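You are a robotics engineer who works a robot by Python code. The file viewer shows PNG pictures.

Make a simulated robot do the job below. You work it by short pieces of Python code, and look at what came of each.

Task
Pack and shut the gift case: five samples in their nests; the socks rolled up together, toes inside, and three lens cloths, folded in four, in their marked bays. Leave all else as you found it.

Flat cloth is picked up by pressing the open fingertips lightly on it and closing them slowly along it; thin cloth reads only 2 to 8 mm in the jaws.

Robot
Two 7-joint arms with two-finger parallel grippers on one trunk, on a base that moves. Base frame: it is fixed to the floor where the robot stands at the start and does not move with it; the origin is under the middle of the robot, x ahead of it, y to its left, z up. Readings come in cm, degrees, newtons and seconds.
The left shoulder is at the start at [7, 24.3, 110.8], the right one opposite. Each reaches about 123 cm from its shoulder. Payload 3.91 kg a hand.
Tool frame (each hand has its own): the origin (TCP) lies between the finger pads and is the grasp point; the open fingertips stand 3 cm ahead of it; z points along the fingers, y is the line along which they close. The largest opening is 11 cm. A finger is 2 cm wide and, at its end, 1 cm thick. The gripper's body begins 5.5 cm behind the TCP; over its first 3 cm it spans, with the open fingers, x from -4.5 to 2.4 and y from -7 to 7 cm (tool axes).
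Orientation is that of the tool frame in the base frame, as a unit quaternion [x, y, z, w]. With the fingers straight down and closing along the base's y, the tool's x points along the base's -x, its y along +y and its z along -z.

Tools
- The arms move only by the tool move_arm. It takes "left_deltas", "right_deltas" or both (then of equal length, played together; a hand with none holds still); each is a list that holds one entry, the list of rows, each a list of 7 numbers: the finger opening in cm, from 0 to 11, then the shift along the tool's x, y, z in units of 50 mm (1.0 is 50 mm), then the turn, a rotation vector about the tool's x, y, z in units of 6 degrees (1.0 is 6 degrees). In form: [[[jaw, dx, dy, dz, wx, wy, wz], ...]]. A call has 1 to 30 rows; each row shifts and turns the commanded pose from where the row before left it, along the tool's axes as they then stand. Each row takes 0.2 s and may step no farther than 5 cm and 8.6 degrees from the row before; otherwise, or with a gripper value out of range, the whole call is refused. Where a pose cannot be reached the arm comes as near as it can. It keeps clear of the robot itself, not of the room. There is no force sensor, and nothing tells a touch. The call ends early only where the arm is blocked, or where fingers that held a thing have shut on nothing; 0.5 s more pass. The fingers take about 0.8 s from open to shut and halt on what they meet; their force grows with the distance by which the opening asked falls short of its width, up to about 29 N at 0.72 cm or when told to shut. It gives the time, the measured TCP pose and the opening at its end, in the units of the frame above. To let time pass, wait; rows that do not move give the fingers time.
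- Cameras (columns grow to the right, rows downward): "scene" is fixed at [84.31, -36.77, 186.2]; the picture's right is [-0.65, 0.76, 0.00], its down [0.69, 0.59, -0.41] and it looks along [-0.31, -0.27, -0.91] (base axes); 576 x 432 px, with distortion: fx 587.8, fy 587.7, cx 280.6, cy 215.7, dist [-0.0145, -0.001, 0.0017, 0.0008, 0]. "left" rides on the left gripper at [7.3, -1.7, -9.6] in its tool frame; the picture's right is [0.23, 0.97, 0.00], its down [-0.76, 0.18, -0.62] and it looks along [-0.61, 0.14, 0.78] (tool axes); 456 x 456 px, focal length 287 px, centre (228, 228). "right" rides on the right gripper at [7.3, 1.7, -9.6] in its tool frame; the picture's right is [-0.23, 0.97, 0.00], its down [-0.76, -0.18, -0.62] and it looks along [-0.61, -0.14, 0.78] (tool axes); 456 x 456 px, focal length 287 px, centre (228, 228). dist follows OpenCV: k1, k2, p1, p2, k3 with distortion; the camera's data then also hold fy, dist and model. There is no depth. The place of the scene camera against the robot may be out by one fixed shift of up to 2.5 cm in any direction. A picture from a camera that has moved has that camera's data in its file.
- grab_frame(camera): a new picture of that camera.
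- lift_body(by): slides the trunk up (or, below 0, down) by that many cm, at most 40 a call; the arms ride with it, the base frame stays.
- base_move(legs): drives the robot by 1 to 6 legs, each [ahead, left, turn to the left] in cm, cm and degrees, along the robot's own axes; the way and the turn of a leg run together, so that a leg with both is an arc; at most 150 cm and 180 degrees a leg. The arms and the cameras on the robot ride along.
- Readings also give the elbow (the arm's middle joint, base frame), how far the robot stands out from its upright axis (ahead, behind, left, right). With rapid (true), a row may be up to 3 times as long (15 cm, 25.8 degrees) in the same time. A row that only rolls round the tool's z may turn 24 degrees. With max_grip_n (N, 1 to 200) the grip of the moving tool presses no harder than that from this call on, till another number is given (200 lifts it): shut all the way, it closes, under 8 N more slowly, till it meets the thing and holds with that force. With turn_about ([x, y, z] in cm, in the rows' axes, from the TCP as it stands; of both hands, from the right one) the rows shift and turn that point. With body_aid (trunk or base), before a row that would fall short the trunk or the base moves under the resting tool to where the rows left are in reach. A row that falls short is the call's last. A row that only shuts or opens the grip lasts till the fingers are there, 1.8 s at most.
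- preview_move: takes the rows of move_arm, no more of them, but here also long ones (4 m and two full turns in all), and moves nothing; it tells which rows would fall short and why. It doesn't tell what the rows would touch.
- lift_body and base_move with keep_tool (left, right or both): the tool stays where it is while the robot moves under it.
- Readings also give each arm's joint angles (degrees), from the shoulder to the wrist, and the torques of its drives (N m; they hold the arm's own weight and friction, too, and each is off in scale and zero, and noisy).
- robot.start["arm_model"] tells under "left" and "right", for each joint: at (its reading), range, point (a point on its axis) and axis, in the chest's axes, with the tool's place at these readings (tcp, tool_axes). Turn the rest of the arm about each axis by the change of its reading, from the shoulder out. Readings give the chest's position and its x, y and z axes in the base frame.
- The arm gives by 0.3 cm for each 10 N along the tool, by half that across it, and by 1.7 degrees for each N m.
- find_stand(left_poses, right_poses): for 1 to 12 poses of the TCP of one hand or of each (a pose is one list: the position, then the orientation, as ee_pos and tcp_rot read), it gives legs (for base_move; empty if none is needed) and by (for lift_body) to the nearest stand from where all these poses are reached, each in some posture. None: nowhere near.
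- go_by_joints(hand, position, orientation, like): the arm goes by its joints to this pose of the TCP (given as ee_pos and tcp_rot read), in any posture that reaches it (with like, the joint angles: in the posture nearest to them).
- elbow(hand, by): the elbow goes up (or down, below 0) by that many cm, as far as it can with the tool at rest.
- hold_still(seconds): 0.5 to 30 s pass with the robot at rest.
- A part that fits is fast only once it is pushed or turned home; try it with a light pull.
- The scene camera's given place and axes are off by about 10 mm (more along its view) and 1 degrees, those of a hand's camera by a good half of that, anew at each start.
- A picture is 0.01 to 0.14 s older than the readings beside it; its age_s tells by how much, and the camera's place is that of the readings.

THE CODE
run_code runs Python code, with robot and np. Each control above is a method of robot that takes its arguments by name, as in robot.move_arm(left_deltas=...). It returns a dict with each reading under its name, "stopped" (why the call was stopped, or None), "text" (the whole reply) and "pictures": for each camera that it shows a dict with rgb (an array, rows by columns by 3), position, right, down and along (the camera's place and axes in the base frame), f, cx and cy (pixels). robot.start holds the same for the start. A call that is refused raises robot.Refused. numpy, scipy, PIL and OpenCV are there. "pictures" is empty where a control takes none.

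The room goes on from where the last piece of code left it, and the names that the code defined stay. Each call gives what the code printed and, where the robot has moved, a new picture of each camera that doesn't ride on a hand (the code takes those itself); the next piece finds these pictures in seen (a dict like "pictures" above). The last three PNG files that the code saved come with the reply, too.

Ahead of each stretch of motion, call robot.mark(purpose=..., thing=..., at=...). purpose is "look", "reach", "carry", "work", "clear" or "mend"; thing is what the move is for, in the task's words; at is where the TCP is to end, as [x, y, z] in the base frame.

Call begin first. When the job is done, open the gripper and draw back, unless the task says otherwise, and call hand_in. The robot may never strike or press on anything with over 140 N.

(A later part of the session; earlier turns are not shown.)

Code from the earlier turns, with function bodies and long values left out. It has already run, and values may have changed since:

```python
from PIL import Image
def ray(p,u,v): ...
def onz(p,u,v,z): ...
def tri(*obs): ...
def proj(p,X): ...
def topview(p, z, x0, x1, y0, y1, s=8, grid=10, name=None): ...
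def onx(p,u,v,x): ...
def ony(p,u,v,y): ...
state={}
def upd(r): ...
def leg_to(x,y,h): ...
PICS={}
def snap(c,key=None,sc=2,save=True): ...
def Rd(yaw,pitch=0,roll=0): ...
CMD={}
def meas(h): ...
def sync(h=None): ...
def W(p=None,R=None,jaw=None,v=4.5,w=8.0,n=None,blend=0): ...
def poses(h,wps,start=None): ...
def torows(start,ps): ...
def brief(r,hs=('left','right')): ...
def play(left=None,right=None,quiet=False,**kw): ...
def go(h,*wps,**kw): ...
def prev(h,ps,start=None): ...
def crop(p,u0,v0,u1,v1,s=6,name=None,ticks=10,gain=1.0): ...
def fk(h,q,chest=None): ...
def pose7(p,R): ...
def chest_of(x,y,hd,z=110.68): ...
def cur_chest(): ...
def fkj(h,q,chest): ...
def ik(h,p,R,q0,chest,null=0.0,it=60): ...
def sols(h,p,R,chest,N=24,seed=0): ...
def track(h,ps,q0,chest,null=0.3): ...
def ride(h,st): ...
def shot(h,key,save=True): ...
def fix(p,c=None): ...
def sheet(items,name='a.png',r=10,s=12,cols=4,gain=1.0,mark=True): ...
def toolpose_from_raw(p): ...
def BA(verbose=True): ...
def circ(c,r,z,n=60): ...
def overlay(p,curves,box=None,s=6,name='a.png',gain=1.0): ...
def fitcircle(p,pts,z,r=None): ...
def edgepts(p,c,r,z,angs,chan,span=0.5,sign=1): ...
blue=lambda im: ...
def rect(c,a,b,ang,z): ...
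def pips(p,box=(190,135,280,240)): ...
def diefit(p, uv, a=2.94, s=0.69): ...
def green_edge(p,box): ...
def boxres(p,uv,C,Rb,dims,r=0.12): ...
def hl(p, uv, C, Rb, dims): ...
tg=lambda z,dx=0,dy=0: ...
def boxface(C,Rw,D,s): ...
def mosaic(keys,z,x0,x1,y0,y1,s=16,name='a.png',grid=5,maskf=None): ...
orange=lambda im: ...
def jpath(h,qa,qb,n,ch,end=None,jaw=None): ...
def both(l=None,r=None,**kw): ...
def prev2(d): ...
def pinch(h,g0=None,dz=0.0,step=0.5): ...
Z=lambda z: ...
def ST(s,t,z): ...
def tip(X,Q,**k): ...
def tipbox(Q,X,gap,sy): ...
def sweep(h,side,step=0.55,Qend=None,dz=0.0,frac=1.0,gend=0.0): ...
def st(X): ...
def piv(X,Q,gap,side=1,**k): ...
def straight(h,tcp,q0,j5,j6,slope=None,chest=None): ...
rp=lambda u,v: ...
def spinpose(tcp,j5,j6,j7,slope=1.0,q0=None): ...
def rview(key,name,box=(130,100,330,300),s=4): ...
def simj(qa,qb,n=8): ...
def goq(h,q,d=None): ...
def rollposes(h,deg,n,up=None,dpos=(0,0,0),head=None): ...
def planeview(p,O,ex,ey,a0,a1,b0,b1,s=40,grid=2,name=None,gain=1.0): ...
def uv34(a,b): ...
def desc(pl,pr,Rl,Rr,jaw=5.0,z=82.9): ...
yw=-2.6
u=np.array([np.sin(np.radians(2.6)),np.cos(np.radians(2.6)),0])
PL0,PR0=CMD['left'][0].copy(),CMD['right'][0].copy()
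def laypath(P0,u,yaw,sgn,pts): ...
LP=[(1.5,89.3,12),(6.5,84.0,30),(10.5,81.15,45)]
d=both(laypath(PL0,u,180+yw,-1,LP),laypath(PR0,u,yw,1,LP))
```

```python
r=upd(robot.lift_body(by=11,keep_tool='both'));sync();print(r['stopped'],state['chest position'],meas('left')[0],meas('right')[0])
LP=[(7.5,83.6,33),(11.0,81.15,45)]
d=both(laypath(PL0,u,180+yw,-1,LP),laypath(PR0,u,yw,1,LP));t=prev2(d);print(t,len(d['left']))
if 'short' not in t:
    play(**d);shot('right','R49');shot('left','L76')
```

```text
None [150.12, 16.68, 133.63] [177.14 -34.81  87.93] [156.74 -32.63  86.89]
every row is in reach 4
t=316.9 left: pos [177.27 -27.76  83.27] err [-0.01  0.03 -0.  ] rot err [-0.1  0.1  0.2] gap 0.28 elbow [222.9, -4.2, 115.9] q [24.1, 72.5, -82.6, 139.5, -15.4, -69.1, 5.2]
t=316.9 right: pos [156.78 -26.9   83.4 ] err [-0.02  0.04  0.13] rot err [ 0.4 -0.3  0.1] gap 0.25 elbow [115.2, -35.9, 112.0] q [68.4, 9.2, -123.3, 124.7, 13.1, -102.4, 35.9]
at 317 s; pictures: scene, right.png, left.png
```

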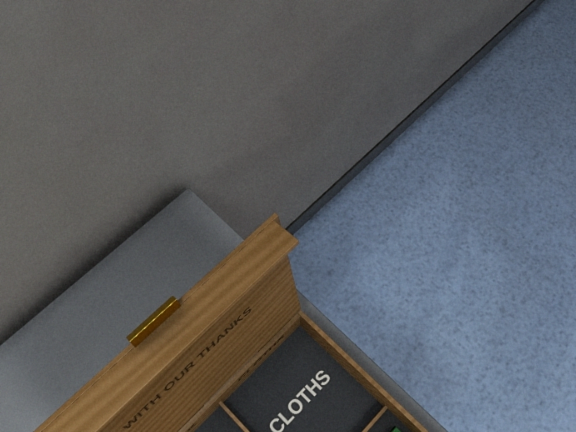

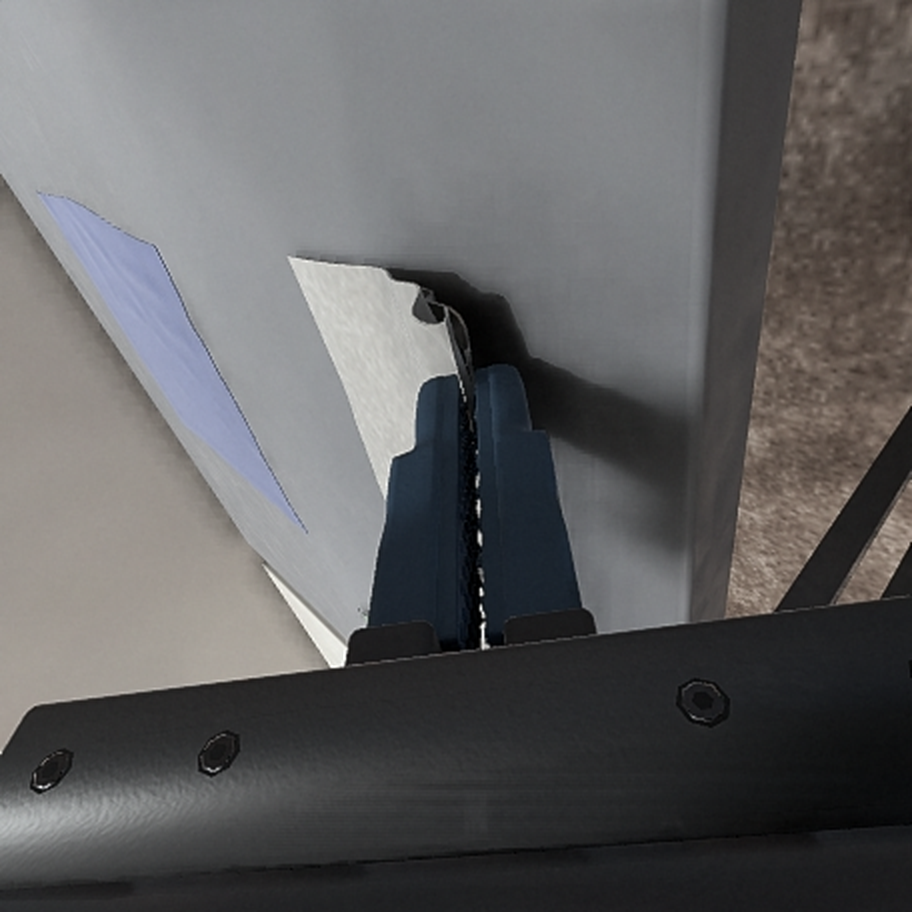

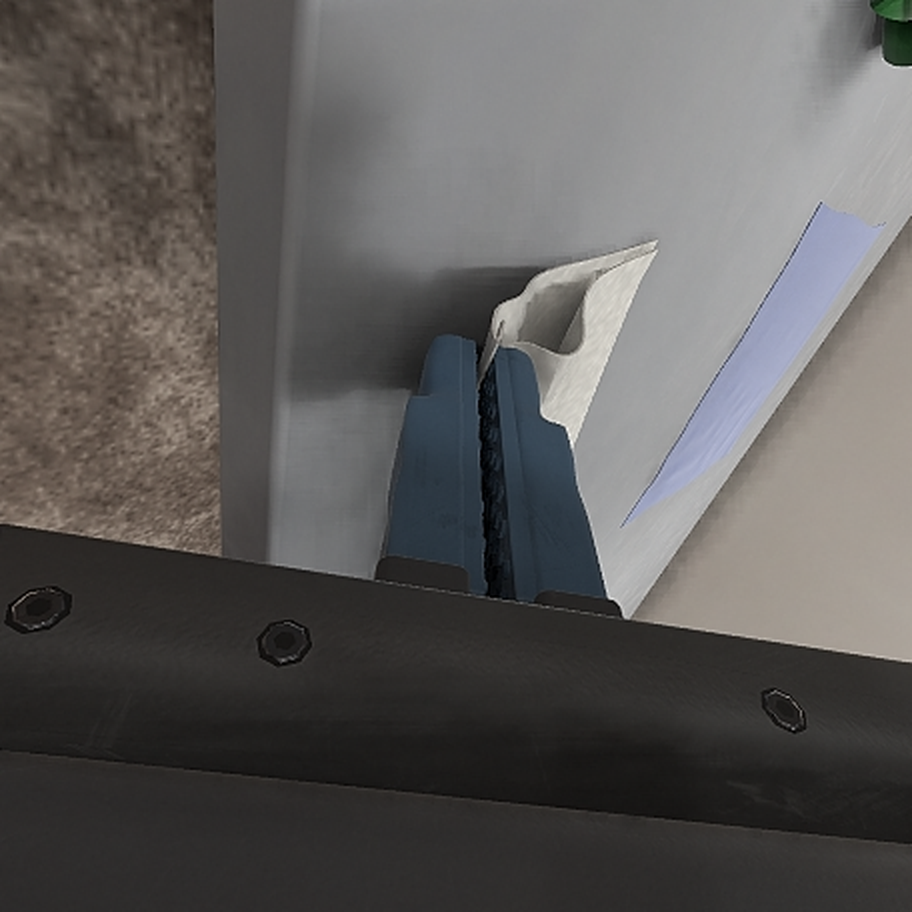

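```python
def relw(h,sgn,out=3.7):
    p,q,j=CMD[h];y=q.apply([0,-sgn,0])   # toward the upper finger
    p1=p+y*1.35;p2=p1+q.apply([out,0,-1.2])
    return [W(p+y*0.6,jaw=1.5,n=1),W(p1,jaw=3.0,n=1),W(p2,n=2,blend=1.0)],p2
l,pl2=relw('left',-1);r,pr2=relw('right',1)
l+=[W(pl2+[2,-2,6],Rd(180+yw,0,-30),n=2,blend=3),W([199,-46,103],Rd(180+yw),jaw=5,n=10)]
r+=[W(pr2+[0,-1,6],Rd(yw-5,0,35),n=2,blend=3),W([166.8,-33,98],Rd(yw-90),jaw=5,n=12)]
d=both(l,r);t=prev2(d);print(t,len(d['left']))
if 'short' not in t:
    robot.mark(purpose='clear',thing='white lens cloth',at=[166.8,-33,98])
    play(**d);shot('right','R50');shot('left','L77')
```

```text
every row is in reach 18
t=322.1 left: pos [198.83 -45.98 103.15] err [-0.17  0.02  0.15] rot err [-0.2  0.2 -0.3] gap 4.88 elbow [225.9, -3.8, 129.7] q [51.2, 84.3, -61.4, 118.0, 81.3, -82.6, -54.0]
t=322.1 right: pos [166.77 -32.96  98.12] err [-0.03  0.04  0.12] rot err [ 0.2 -0.3 -0. ] gap 4.97 elbow [116.9, -35.5, 110.5] q [64.3, 8.1, -86.2, 114.0, 65.7, -99.9, 100.6]
at 322 s; pictures: scene, right.png, left.png
```

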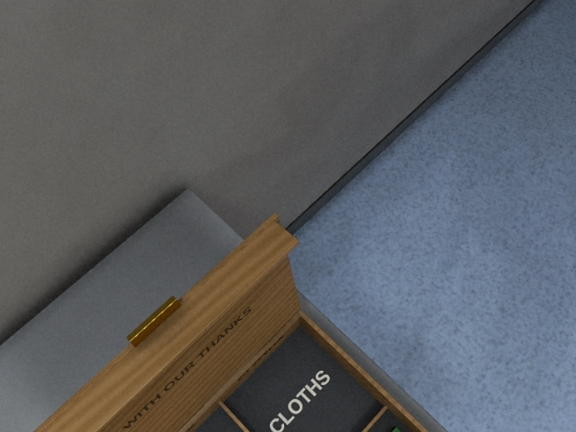

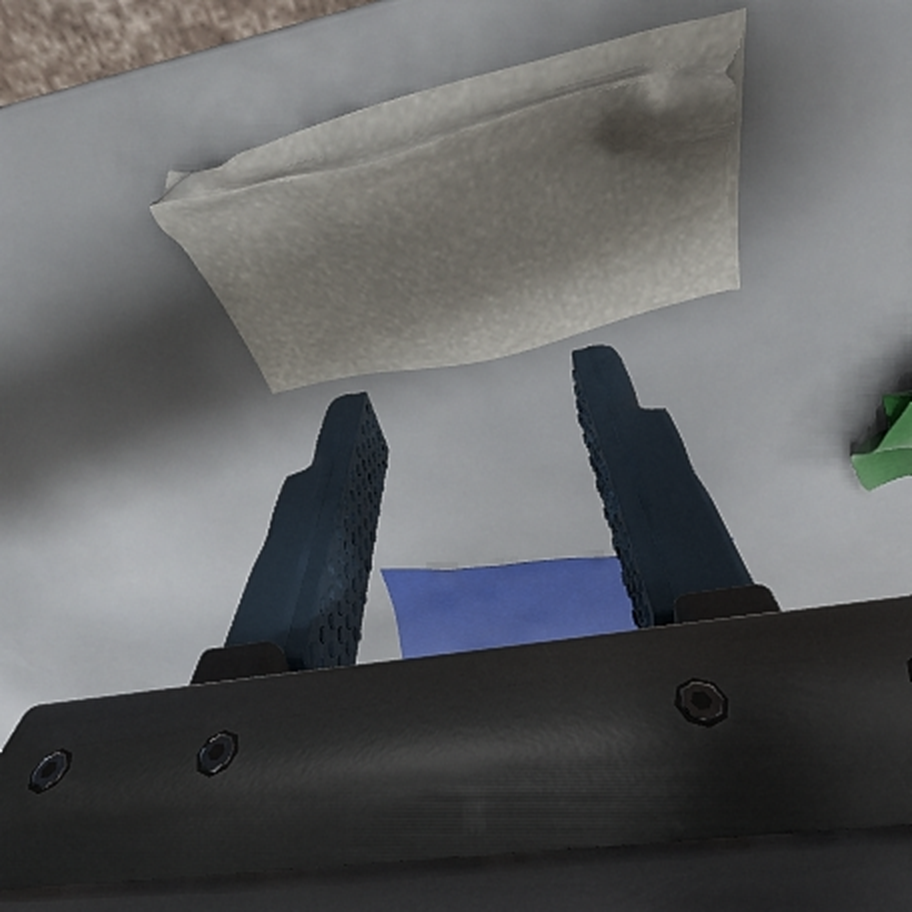

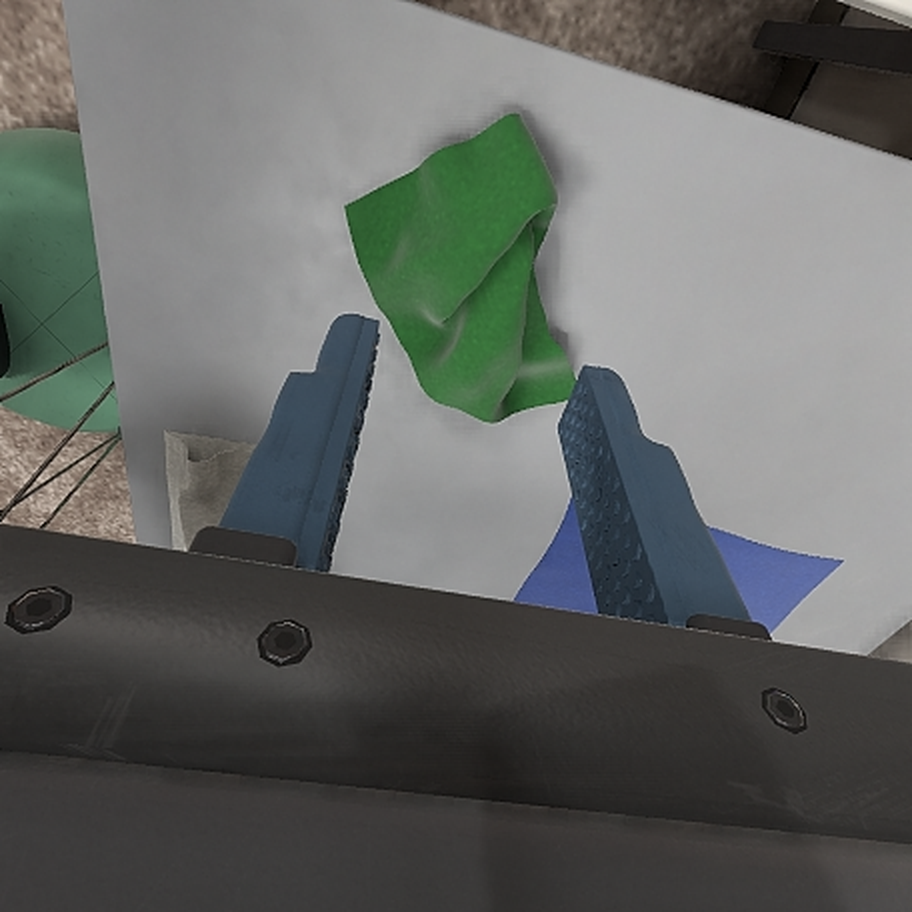

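```python
pr=PICS['R50']
topview(pr,80.2,150,184,-46,-23,s=30,grid=2,name='a.png')
print([onz(pr,u_/2,v_/2,80.15).round(2) for u_,v_ in ((274,392),(738,288),(746,9),(168,171))])
topview(PICS['L77'],80.5,180,210,-62,-34,s=30,grid=2,name='b.png')
```

```text
[array([153.98, -39.07,  80.15]), array([178.8 , -39.61,  80.15]), array([178.76, -28.38,  80.15]), array([154.77, -27.49,  80.15])]
at 322 s; pictures: a.png, b.png
```

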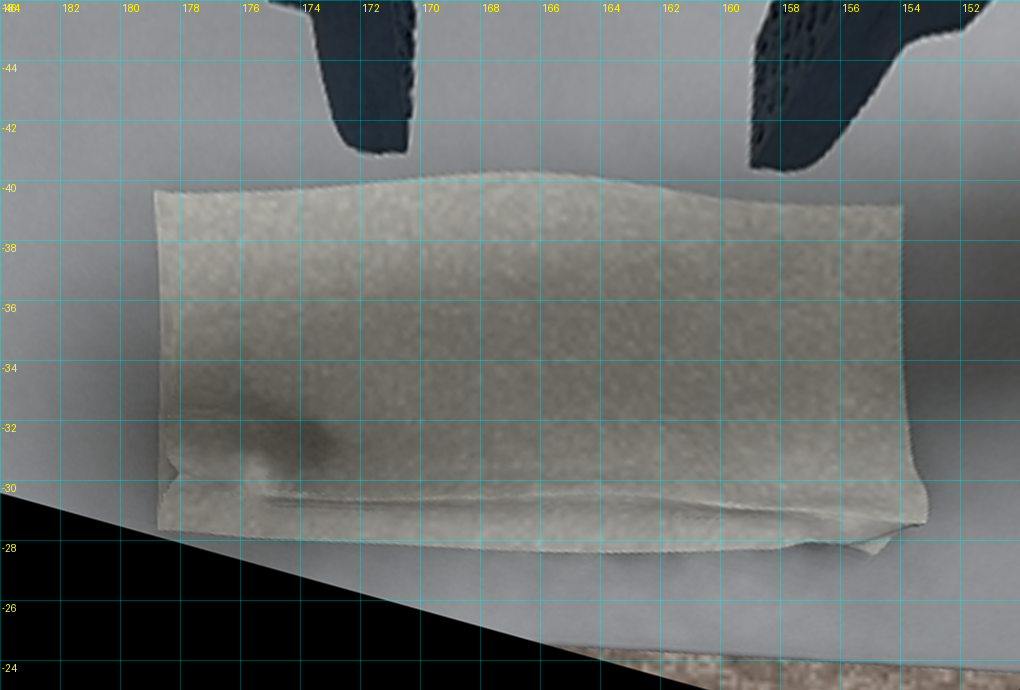

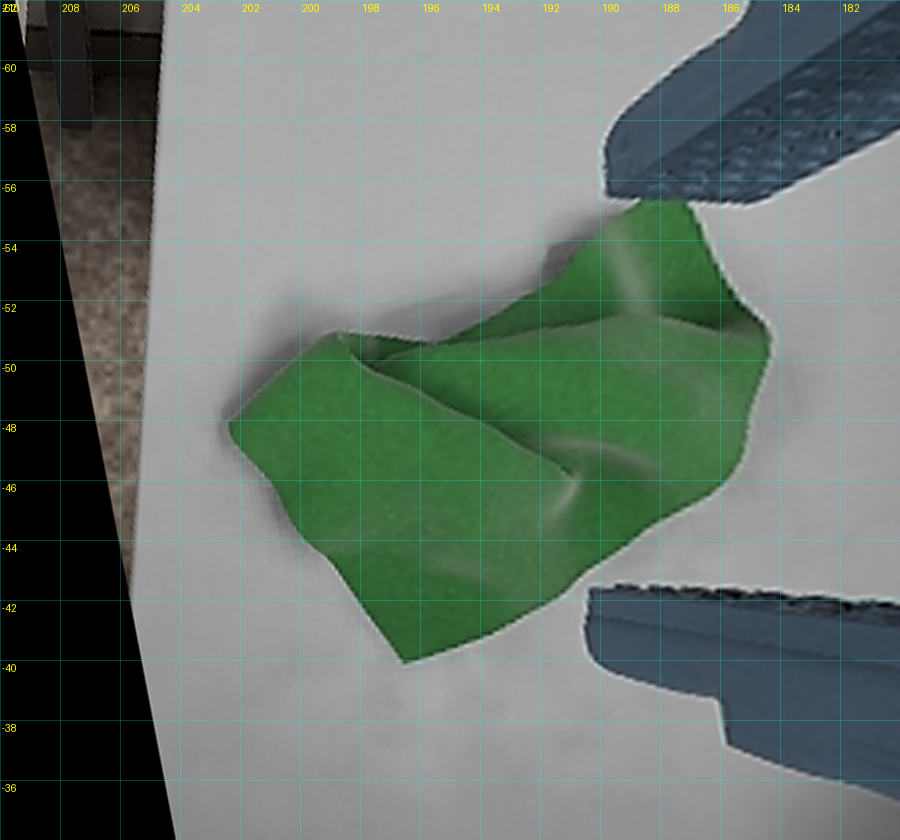

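```python
ER=np.array([0.0,0.0,0.0])
c=np.array([166.5,-34.2,82.9]);Rq=Rd(-91.5)
robot.mark(purpose='reach',thing='white lens cloth',at=c.tolist())
ps=poses('right',[W(c+Z(2),Rq,5.0,blend=.01),W(c,v=1.0)])
play(right=ps)
play(right=pinch('right'));shot('right','R51')
```

```text
t=323.5 right: pos [166.43 -34.27  83.08] err [-0.07 -0.07  0.18] rot err [-0.2 -0.2 -0. ] gap 4.97 elbow [115.9, -31.9, 104.4] q [57.3, 9.4, -93.5, 105.2, 56.0, -89.9, 93.2]
t=327.5 right: pos [166.39 -34.23  83.1 ] err [-0.11 -0.03  0.2 ] rot err [-0.3 -0.2 -0. ] gap 0.9 elbow [115.8, -31.8, 104.4] q [57.3, 9.5, -93.4, 105.4, 55.9, -89.8, 93.2]
at 327 s; pictures: scene, right.png
```

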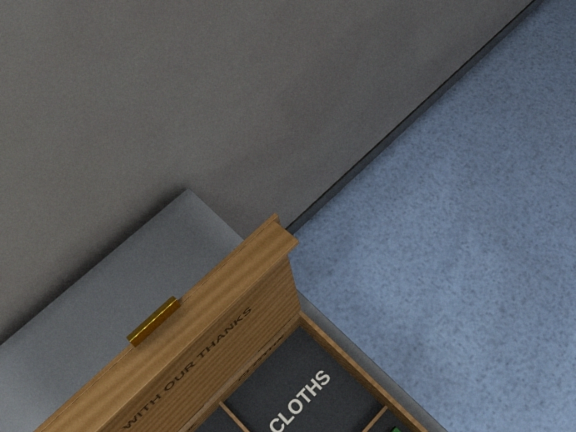

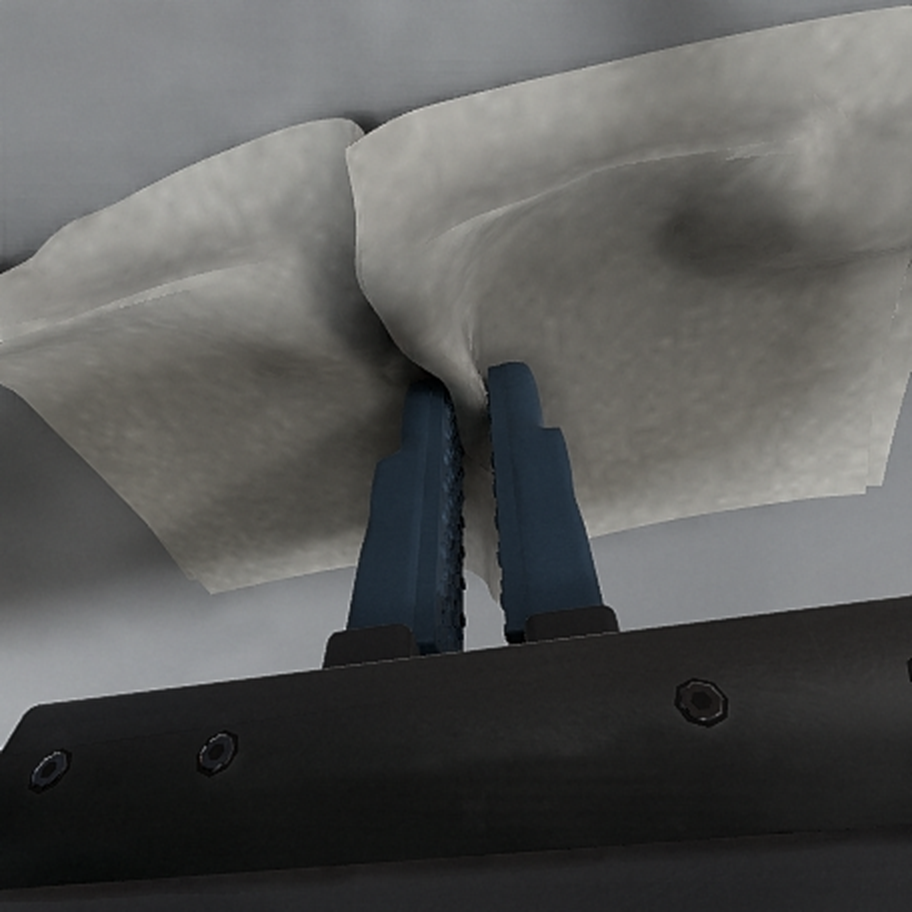

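```python
robot.mark(purpose='carry',thing='white lens cloth',at=[73,-43,83.5])
p=CMD['right'][0]
go('right',W(p+Z(2),v=1.5,blend=.01),W(p+Z(13.5),v=2.5));shot('right','R52');shot('left','L78')
```

```text
t=329.1 right: pos [166.4  -34.19  96.52] err [-0.1   0.01  0.12] rot err [-0.4 -0.2 -0. ] gap 0.9 elbow [116.1, -35.2, 110.0] q [63.9, 8.9, -86.8, 112.6, 64.9, -98.2, 97.5]
at 330 s; pictures: scene, right.png, left.png
```

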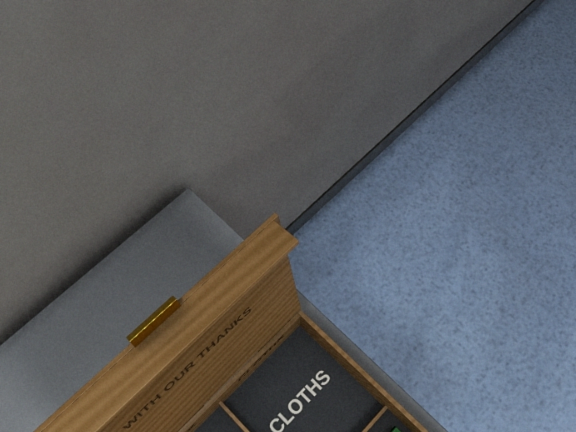

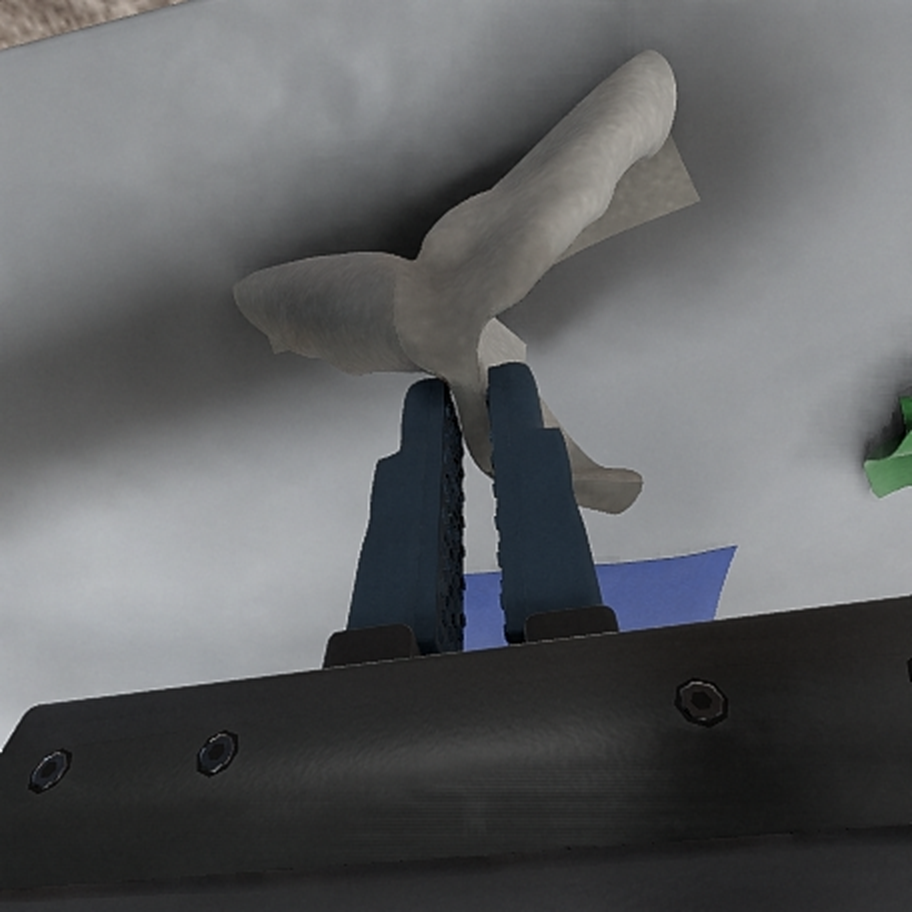

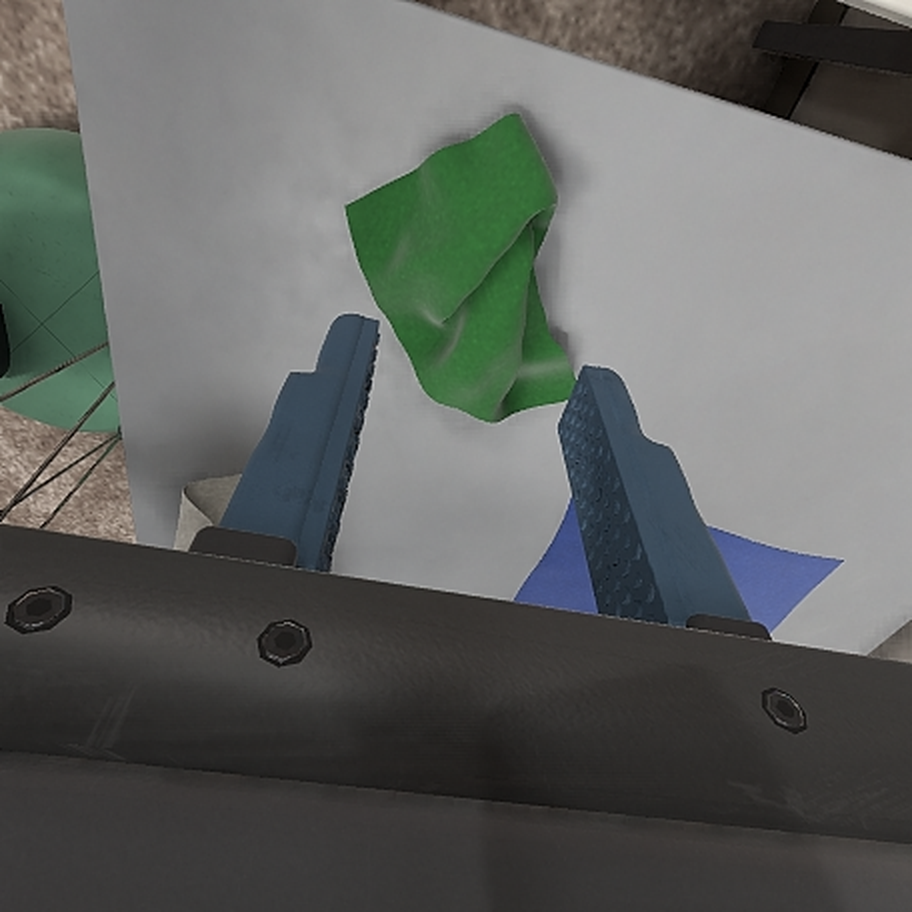

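```python
tgt=W([193,-38,96],Rd(177,35),jaw=9)
ps=poses('left',[tgt]);t=prev('left',ps);print(t)
if 'short' not in t:
    robot.mark(purpose='look',thing='white lens cloth',at=[193,-38,96])
    play(left=ps);shot('left','L79',save=False);crop(PICS['L79'],100,60,380,340,3,None,ticks=0,gain=1.2).rotate(180).save('a.png')
crop(PICS['R52'],100,10,370,270,4,'b.png',ticks=0,gain=1.5)
```

```text
every row is in reach
t=331.9 left: pos [192.86 -37.96  96.2 ] err [-0.14  0.04  0.2 ] rot err [-0.2  0.6 -0.2] gap 8.97 elbow [227.0, 1.4, 132.9] q [40.7, 91.2, -66.8, 119.5, 113.3, -52.3, -75.6]
at 332 s; pictures: scene, a.png, b.png
```

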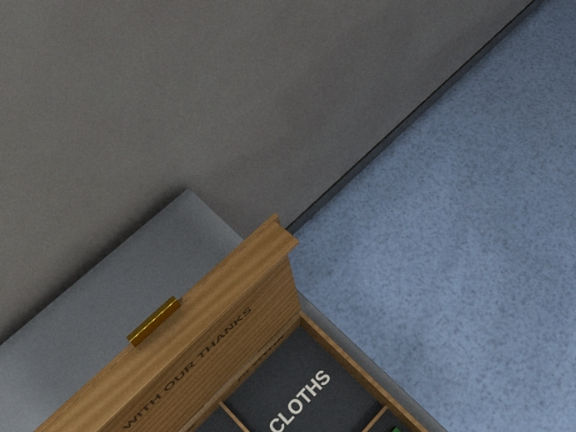

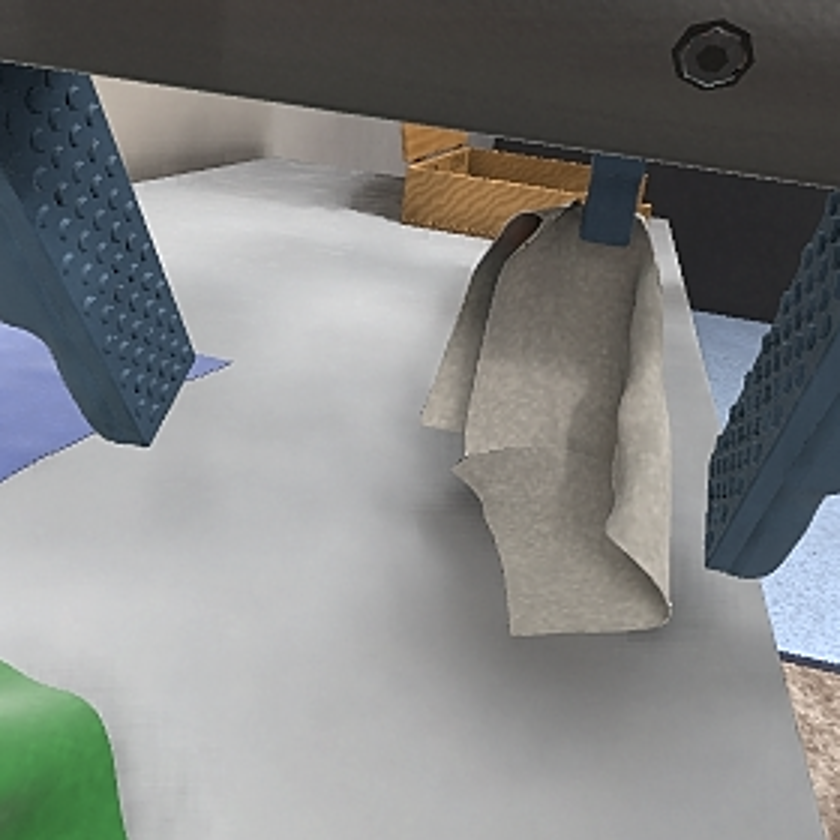

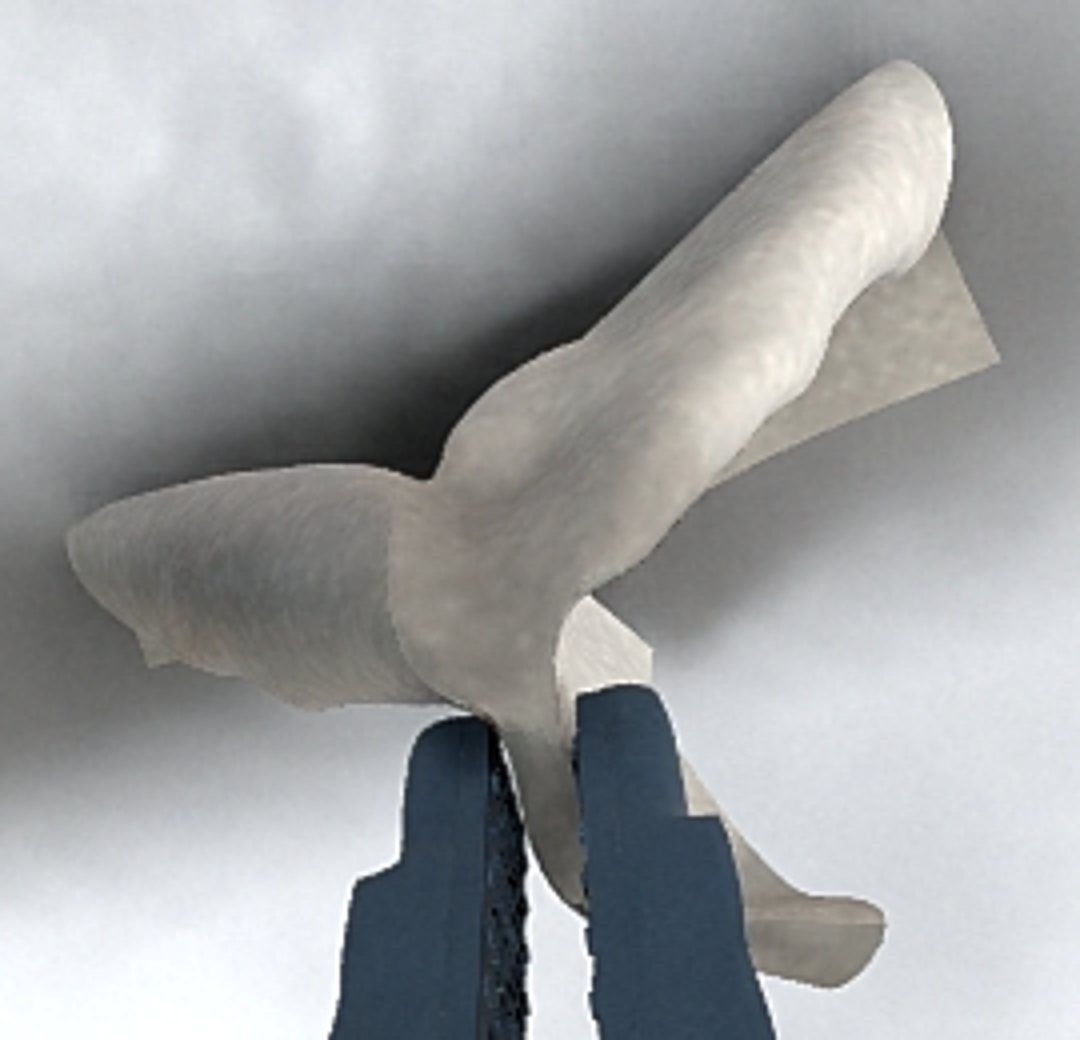

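```python
pl,pr=PICS['L79'],PICS['R52']
f=lambda a,b:(380-a/3,340-b/3)
Lp={'K1':f(512,635),'wing':f(670,615),'c460':f(455,467),'c608':f(608,527),'c422':f(422,422),'c465':f(467,455)}
Rp={'K1':(349,100),'wing':(331,28),'c526':(263,173),'c640':(321,238),'c620':(310,256),'c272':(137,176),'c355':(178,187),'c235':(117,145),'c602':(302,106)}
for a,ua in Lp.items():
    for b,ub in Rp.items():
        X,e=tri((pl,*ua),(pr,*ub))
        if e[0]<0.35 and X[2]>79: print(a,b,X.round(1),e)
crop(pl,140,110,260,290,6,None,ticks=0,gain=1.5).rotate(180).save('a.png')
```

```text
K1 K1 [176.4 -35.5  79.9] [0.01, 0.01]
wing wing [174.8 -29.7  81. ] [0.07, 0.07]
c460 c526 [168.1 -39.2  82.2] [0.06, 0.06]
c465 c526 [168.1 -38.7  82.9] [0.09, 0.09]
at 332 s; pictures: a.png
```

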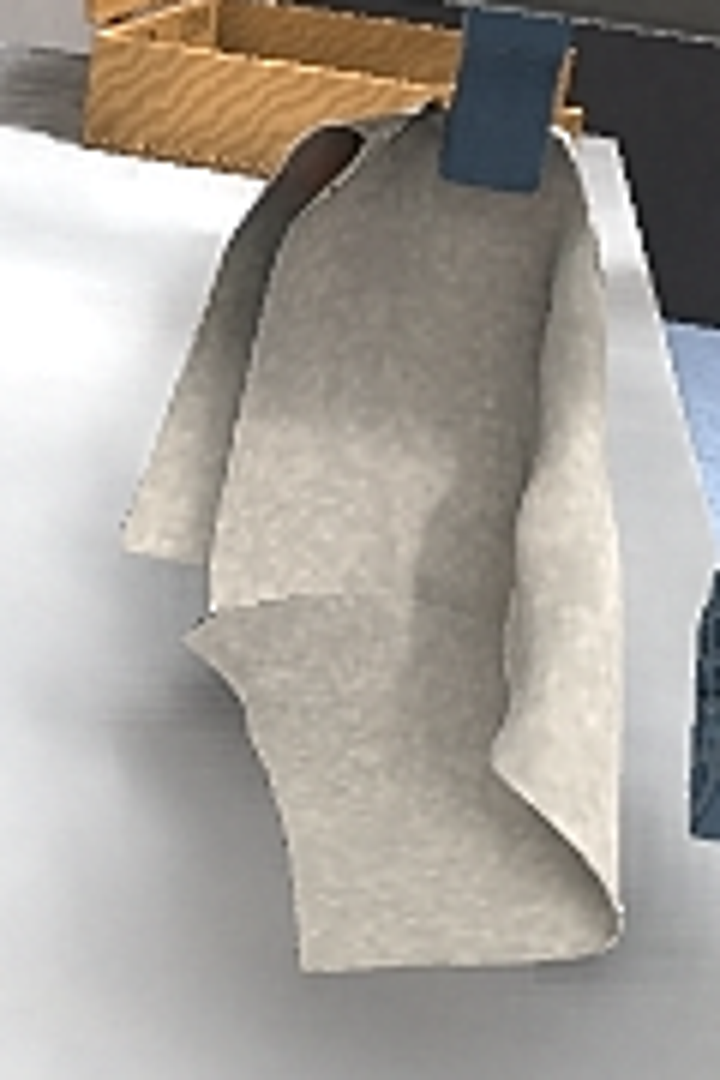

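```python
print(onz(PICS['R52'],136,176,80.1))
p,q,j=CMD['right']
robot.mark(purpose='mend',thing='white lens cloth',at=[156,-35,97])
r=poses('right',[W([166.5,-32.8,86.0],v=3),W(jaw=3.5,n=1),W(n=1),W([165.5,-33,93],n=2,blend=3),W([155,-35,98],Rd(-3),jaw=4,n=11)])
l=[tuple(CMD['left'])]*7+poses('left',[W([179,-35,98],Rd(177),jaw=4,n=len(r)-7)])
d=dict(left=l,right=r);t=prev2(d);print(t)
if 'short' not in t:
    play(**d);shot('right','R53');shot('left','L80')
```

```text
[155.67736837 -37.54290933  80.1       ]
every row is in reach
t=336.4 left: pos [178.88 -34.97  98.1 ] err [-0.12  0.03  0.1 ] rot err [ 0.   0.3 -0.3] gap 3.98 elbow [222.7, -11.0, 122.9] q [50.9, 73.5, -69.9, 136.2, 69.4, -85.7, -26.2]
t=336.4 right: pos [154.95 -35.05  98.12] err [-0.05 -0.05  0.12] rot err [ 0.   0.  -0.1] gap 3.8 elbow [104.8, -35.8, 120.8] q [76.0, 21.0, -95.8, 121.0, 72.8, -87.6, 9.0]
at 336 s; pictures: scene, right.png, left.png
```

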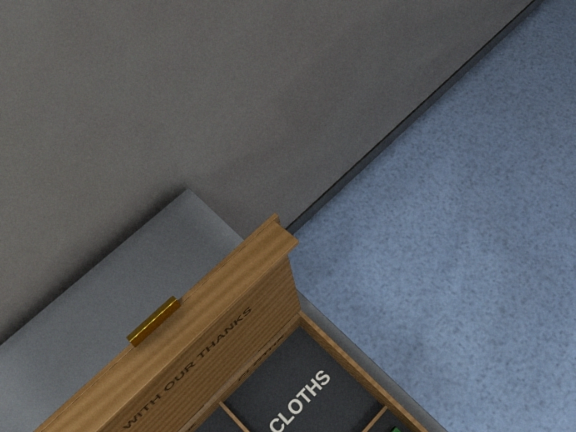

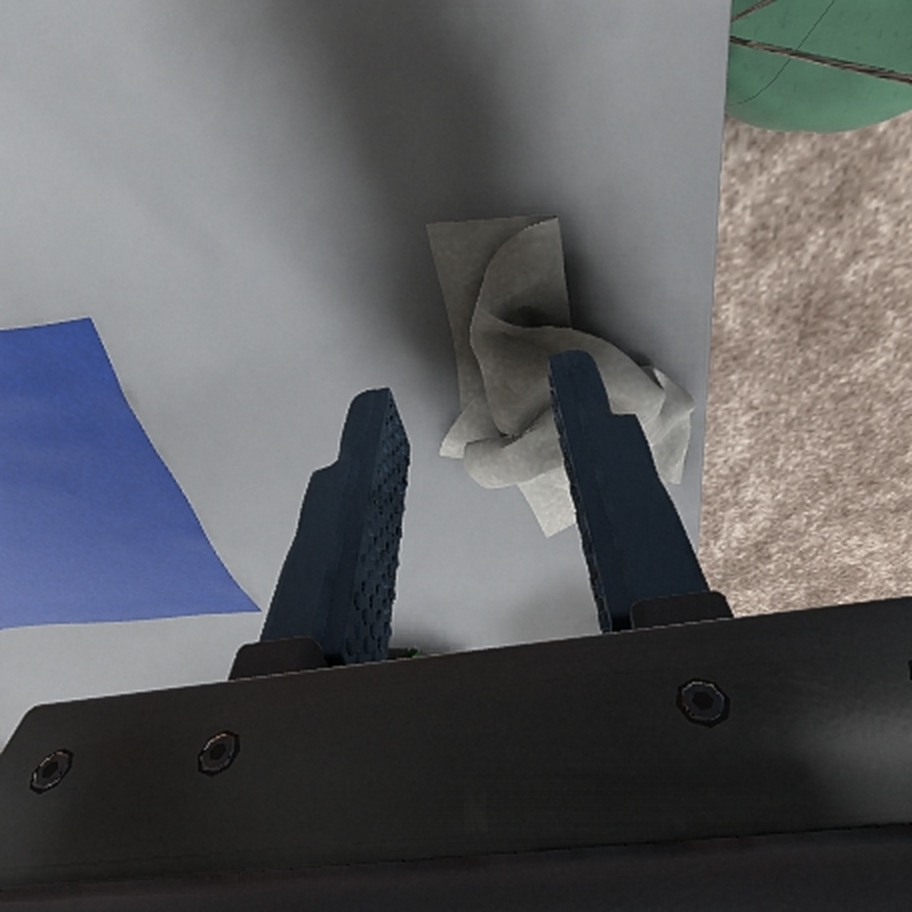

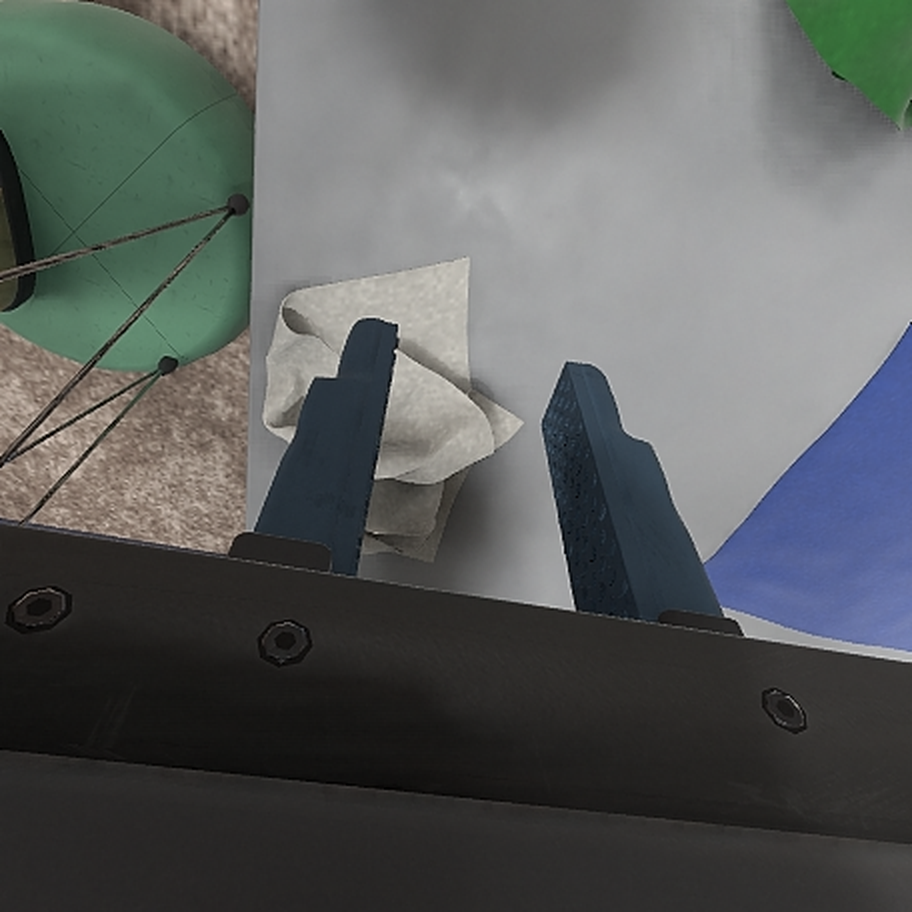

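```python
def two(kr,kl,z,x0,x1,y0,y1,s=24,grid=2,gain=1.0,name='a.png'):
    a=topview(PICS[kr],z,x0,x1,y0,y1,s=s,grid=grid);b=topview(PICS[kl],z,x0,x1,y0,y1,s=s,grid=grid)
    im=Image.new('RGB',(a.size[0],a.size[1]*2));im.paste(a,(0,0));im.paste(b,(0,a.size[1]))
    im=Image.fromarray(np.clip(np.array(im)*gain,0,255).astype(np.uint8));im.save(name)
two('R53','L80',80.1,150,182,-43,-23,s=28,gain=1.3)
print(onz(PICS['R53'],213,112,80.1),onz(PICS['R53'],278,108,80.1),onz(PICS['L80'],234.5,128.5,80.1),onz(PICS['L80'],144,146.5,80.1))
```

```text
[154.65841114 -37.00847228  80.1       ] [155.92747539 -31.19849023  80.1       ] [176.80106968 -35.41801363  80.1       ] [173.40008338 -26.88428678  80.1       ]
at 336 s; pictures: a.png
```

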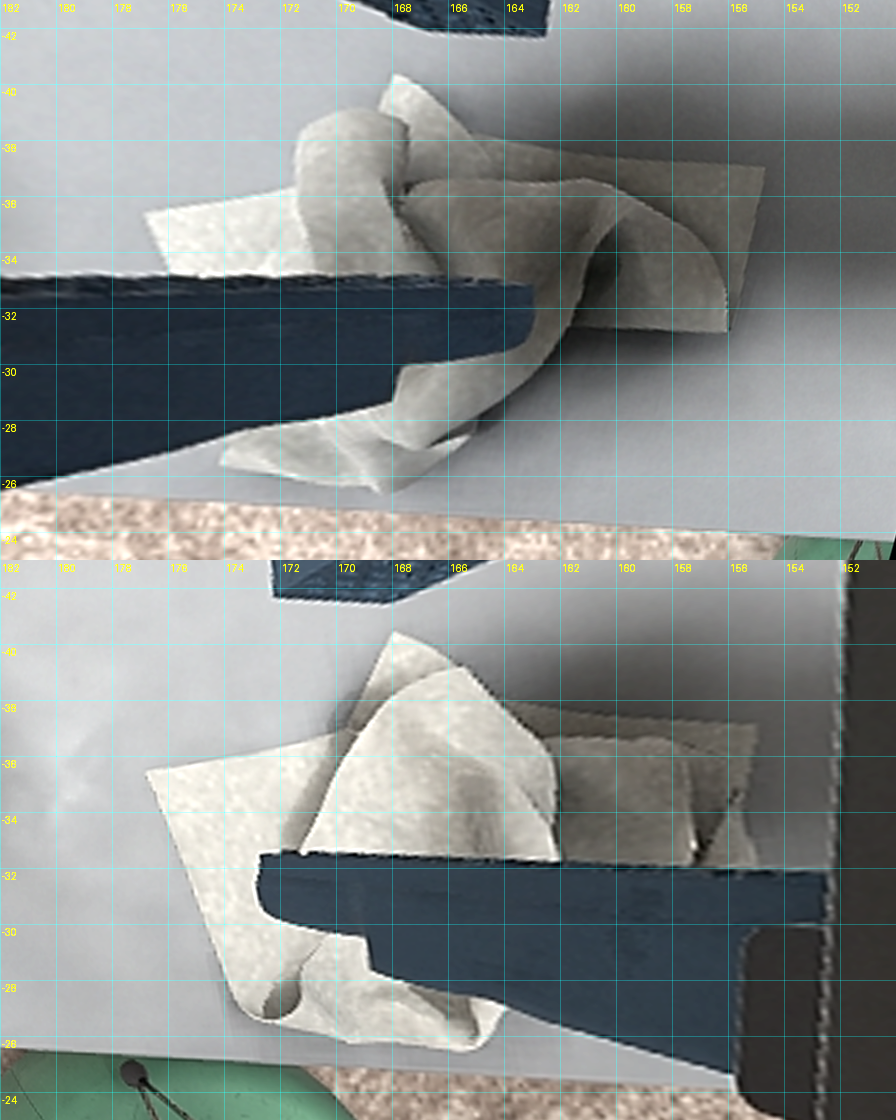

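```python
def ev(a): return np.array([np.cos(np.radians(a)),np.sin(np.radians(a)),0])
EL=np.array([-0.05,0,0]);ER=np.array([-0.05,0,0])
cR=np.array([154.66,-37.0,0])+ev(-4)*2.35+ev(86)*0.3
cL=np.array([176.8,-35.42,0])+ev(191)*2.55+ev(101)*0.6
def desc(pl,pr,Rl,Rr,jaw=5.0,z=82.87,zl=None,up=2.5):
    zl=zl or z
    l=[W([pl[0],pl[1],zl+up]-EL,Rl,jaw,v=4.5,blend=0.01),W([pl[0],pl[1],zl]-EL,Rl,jaw,v=1.2)]
    r=[W([pr[0],pr[1],z+up]-ER,Rr,jaw,v=4.5,blend=0.01),W([pr[0],pr[1],z]-ER,Rr,jaw,v=1.2)]
    return both(l,r)
d=desc(cL,cR,Rd(-79),Rd(-94),jaw=3.5,up=4);t=prev2(d);print(t,cR,cL)
if 'short' not in t:
    robot.mark(purpose='mend',thing='white lens cloth',at=[cR[0],cR[1],83])
    play(**d);shot('right','R54');shot('left','L81')
```

```text
every row is in reach [157.02520246 -36.8646585    0.        ] [174.18236528 -35.31758663   0.        ]
t=340.7 left: pos [174.19 -35.33  83.08] err [-0.04 -0.01  0.21] rot err [-0.1 -0.2 -0.3] gap 3.38 elbow [218.0, -12.4, 111.3] q [34.4, 62.4, -67.0, 127.0, 53.7, -82.6, 78.2]
t=340.7 right: pos [156.99 -36.87  83.07] err [-0.09 -0.01  0.2 ] rot err [ 0.   0.  -0.2] gap 3.5 elbow [107.2, -29.9, 105.4] q [57.5, 19.0, -91.7, 109.6, 56.6, -88.8, 90.3]
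at 341 s; pictures: scene, right.png, left.png
```

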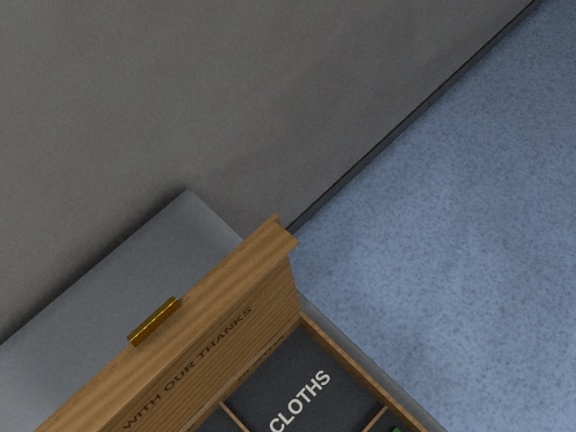

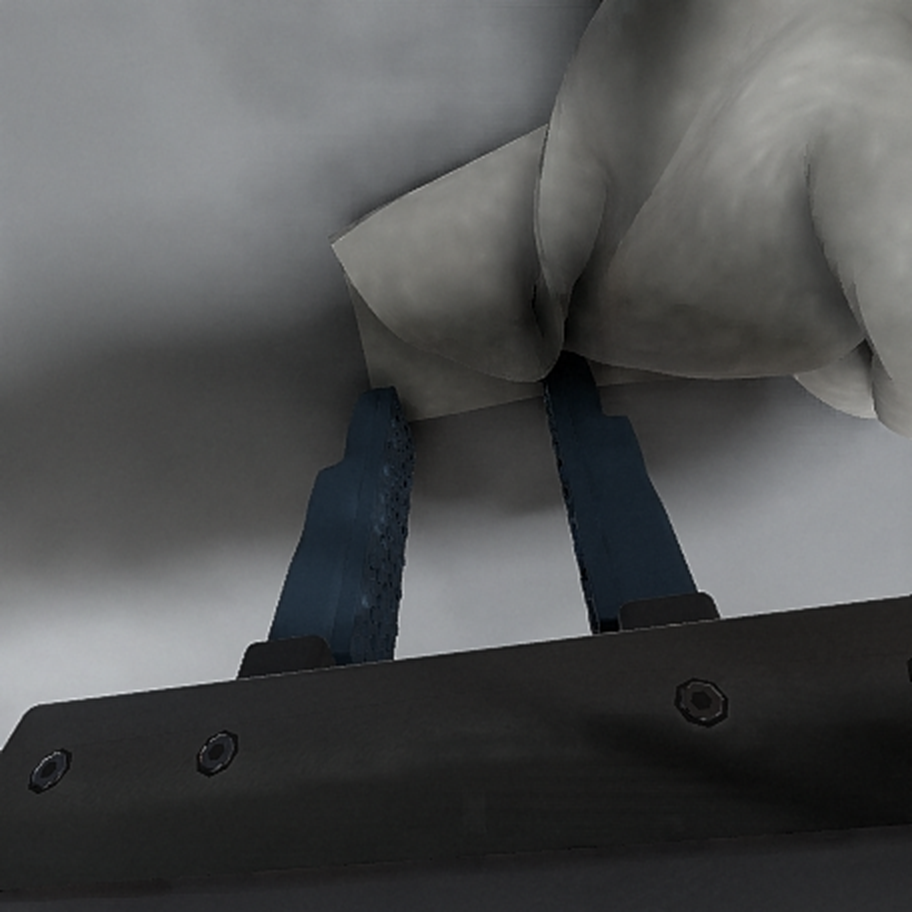

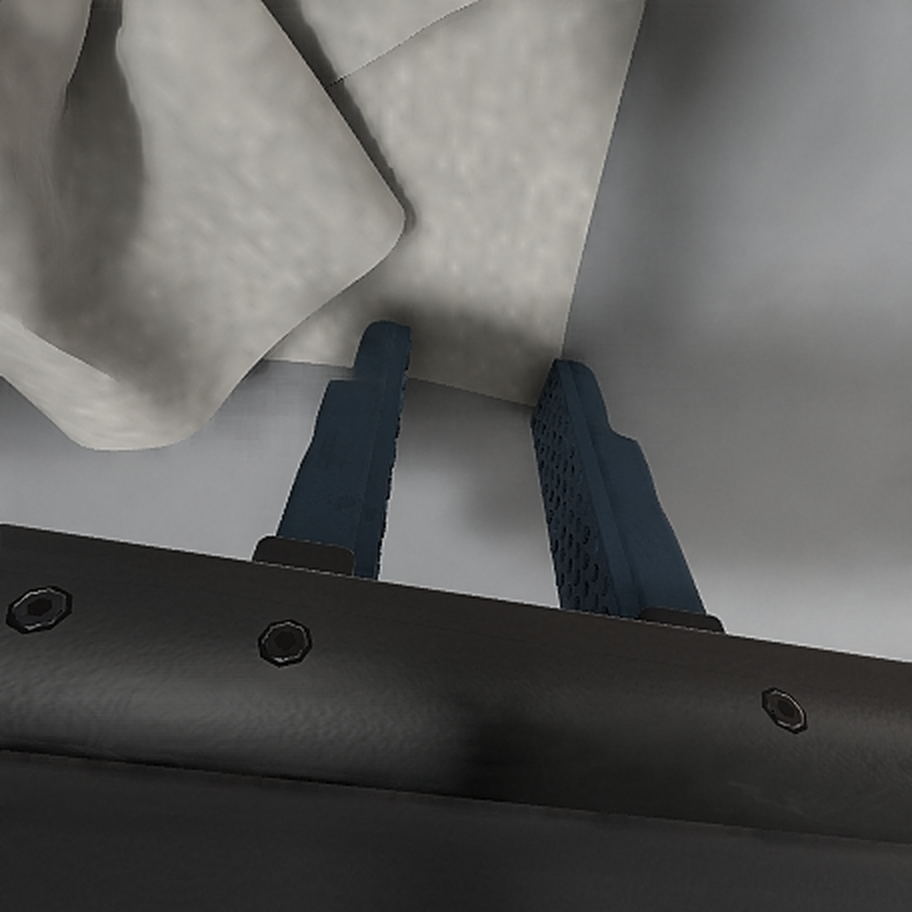

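```python
play(left=sweep('left',-1,step=0.45,frac=0.0),right=sweep('right',1,step=0.45,frac=0.6));shot('right','R55');shot('left','L82')
```

```text
t=342.6 left: pos [174.2  -35.32  83.09] err [-0.03 -0.    0.22] rot err [-0.3  0.1 -0.3] gap 0.18 elbow [217.9, -12.4, 111.2] q [34.4, 62.3, -67.0, 127.0, 54.0, -82.8, 78.2]
t=342.6 right: pos [157.85 -36.95  83.07] err [-0.09 -0.02  0.2 ] rot err [-0.1  0.2  0.3] gap 0.18 elbow [108.0, -30.1, 105.2] q [57.3, 18.1, -91.4, 108.9, 56.6, -89.1, 90.8]
at 343 s; pictures: scene, right.png, left.png
```

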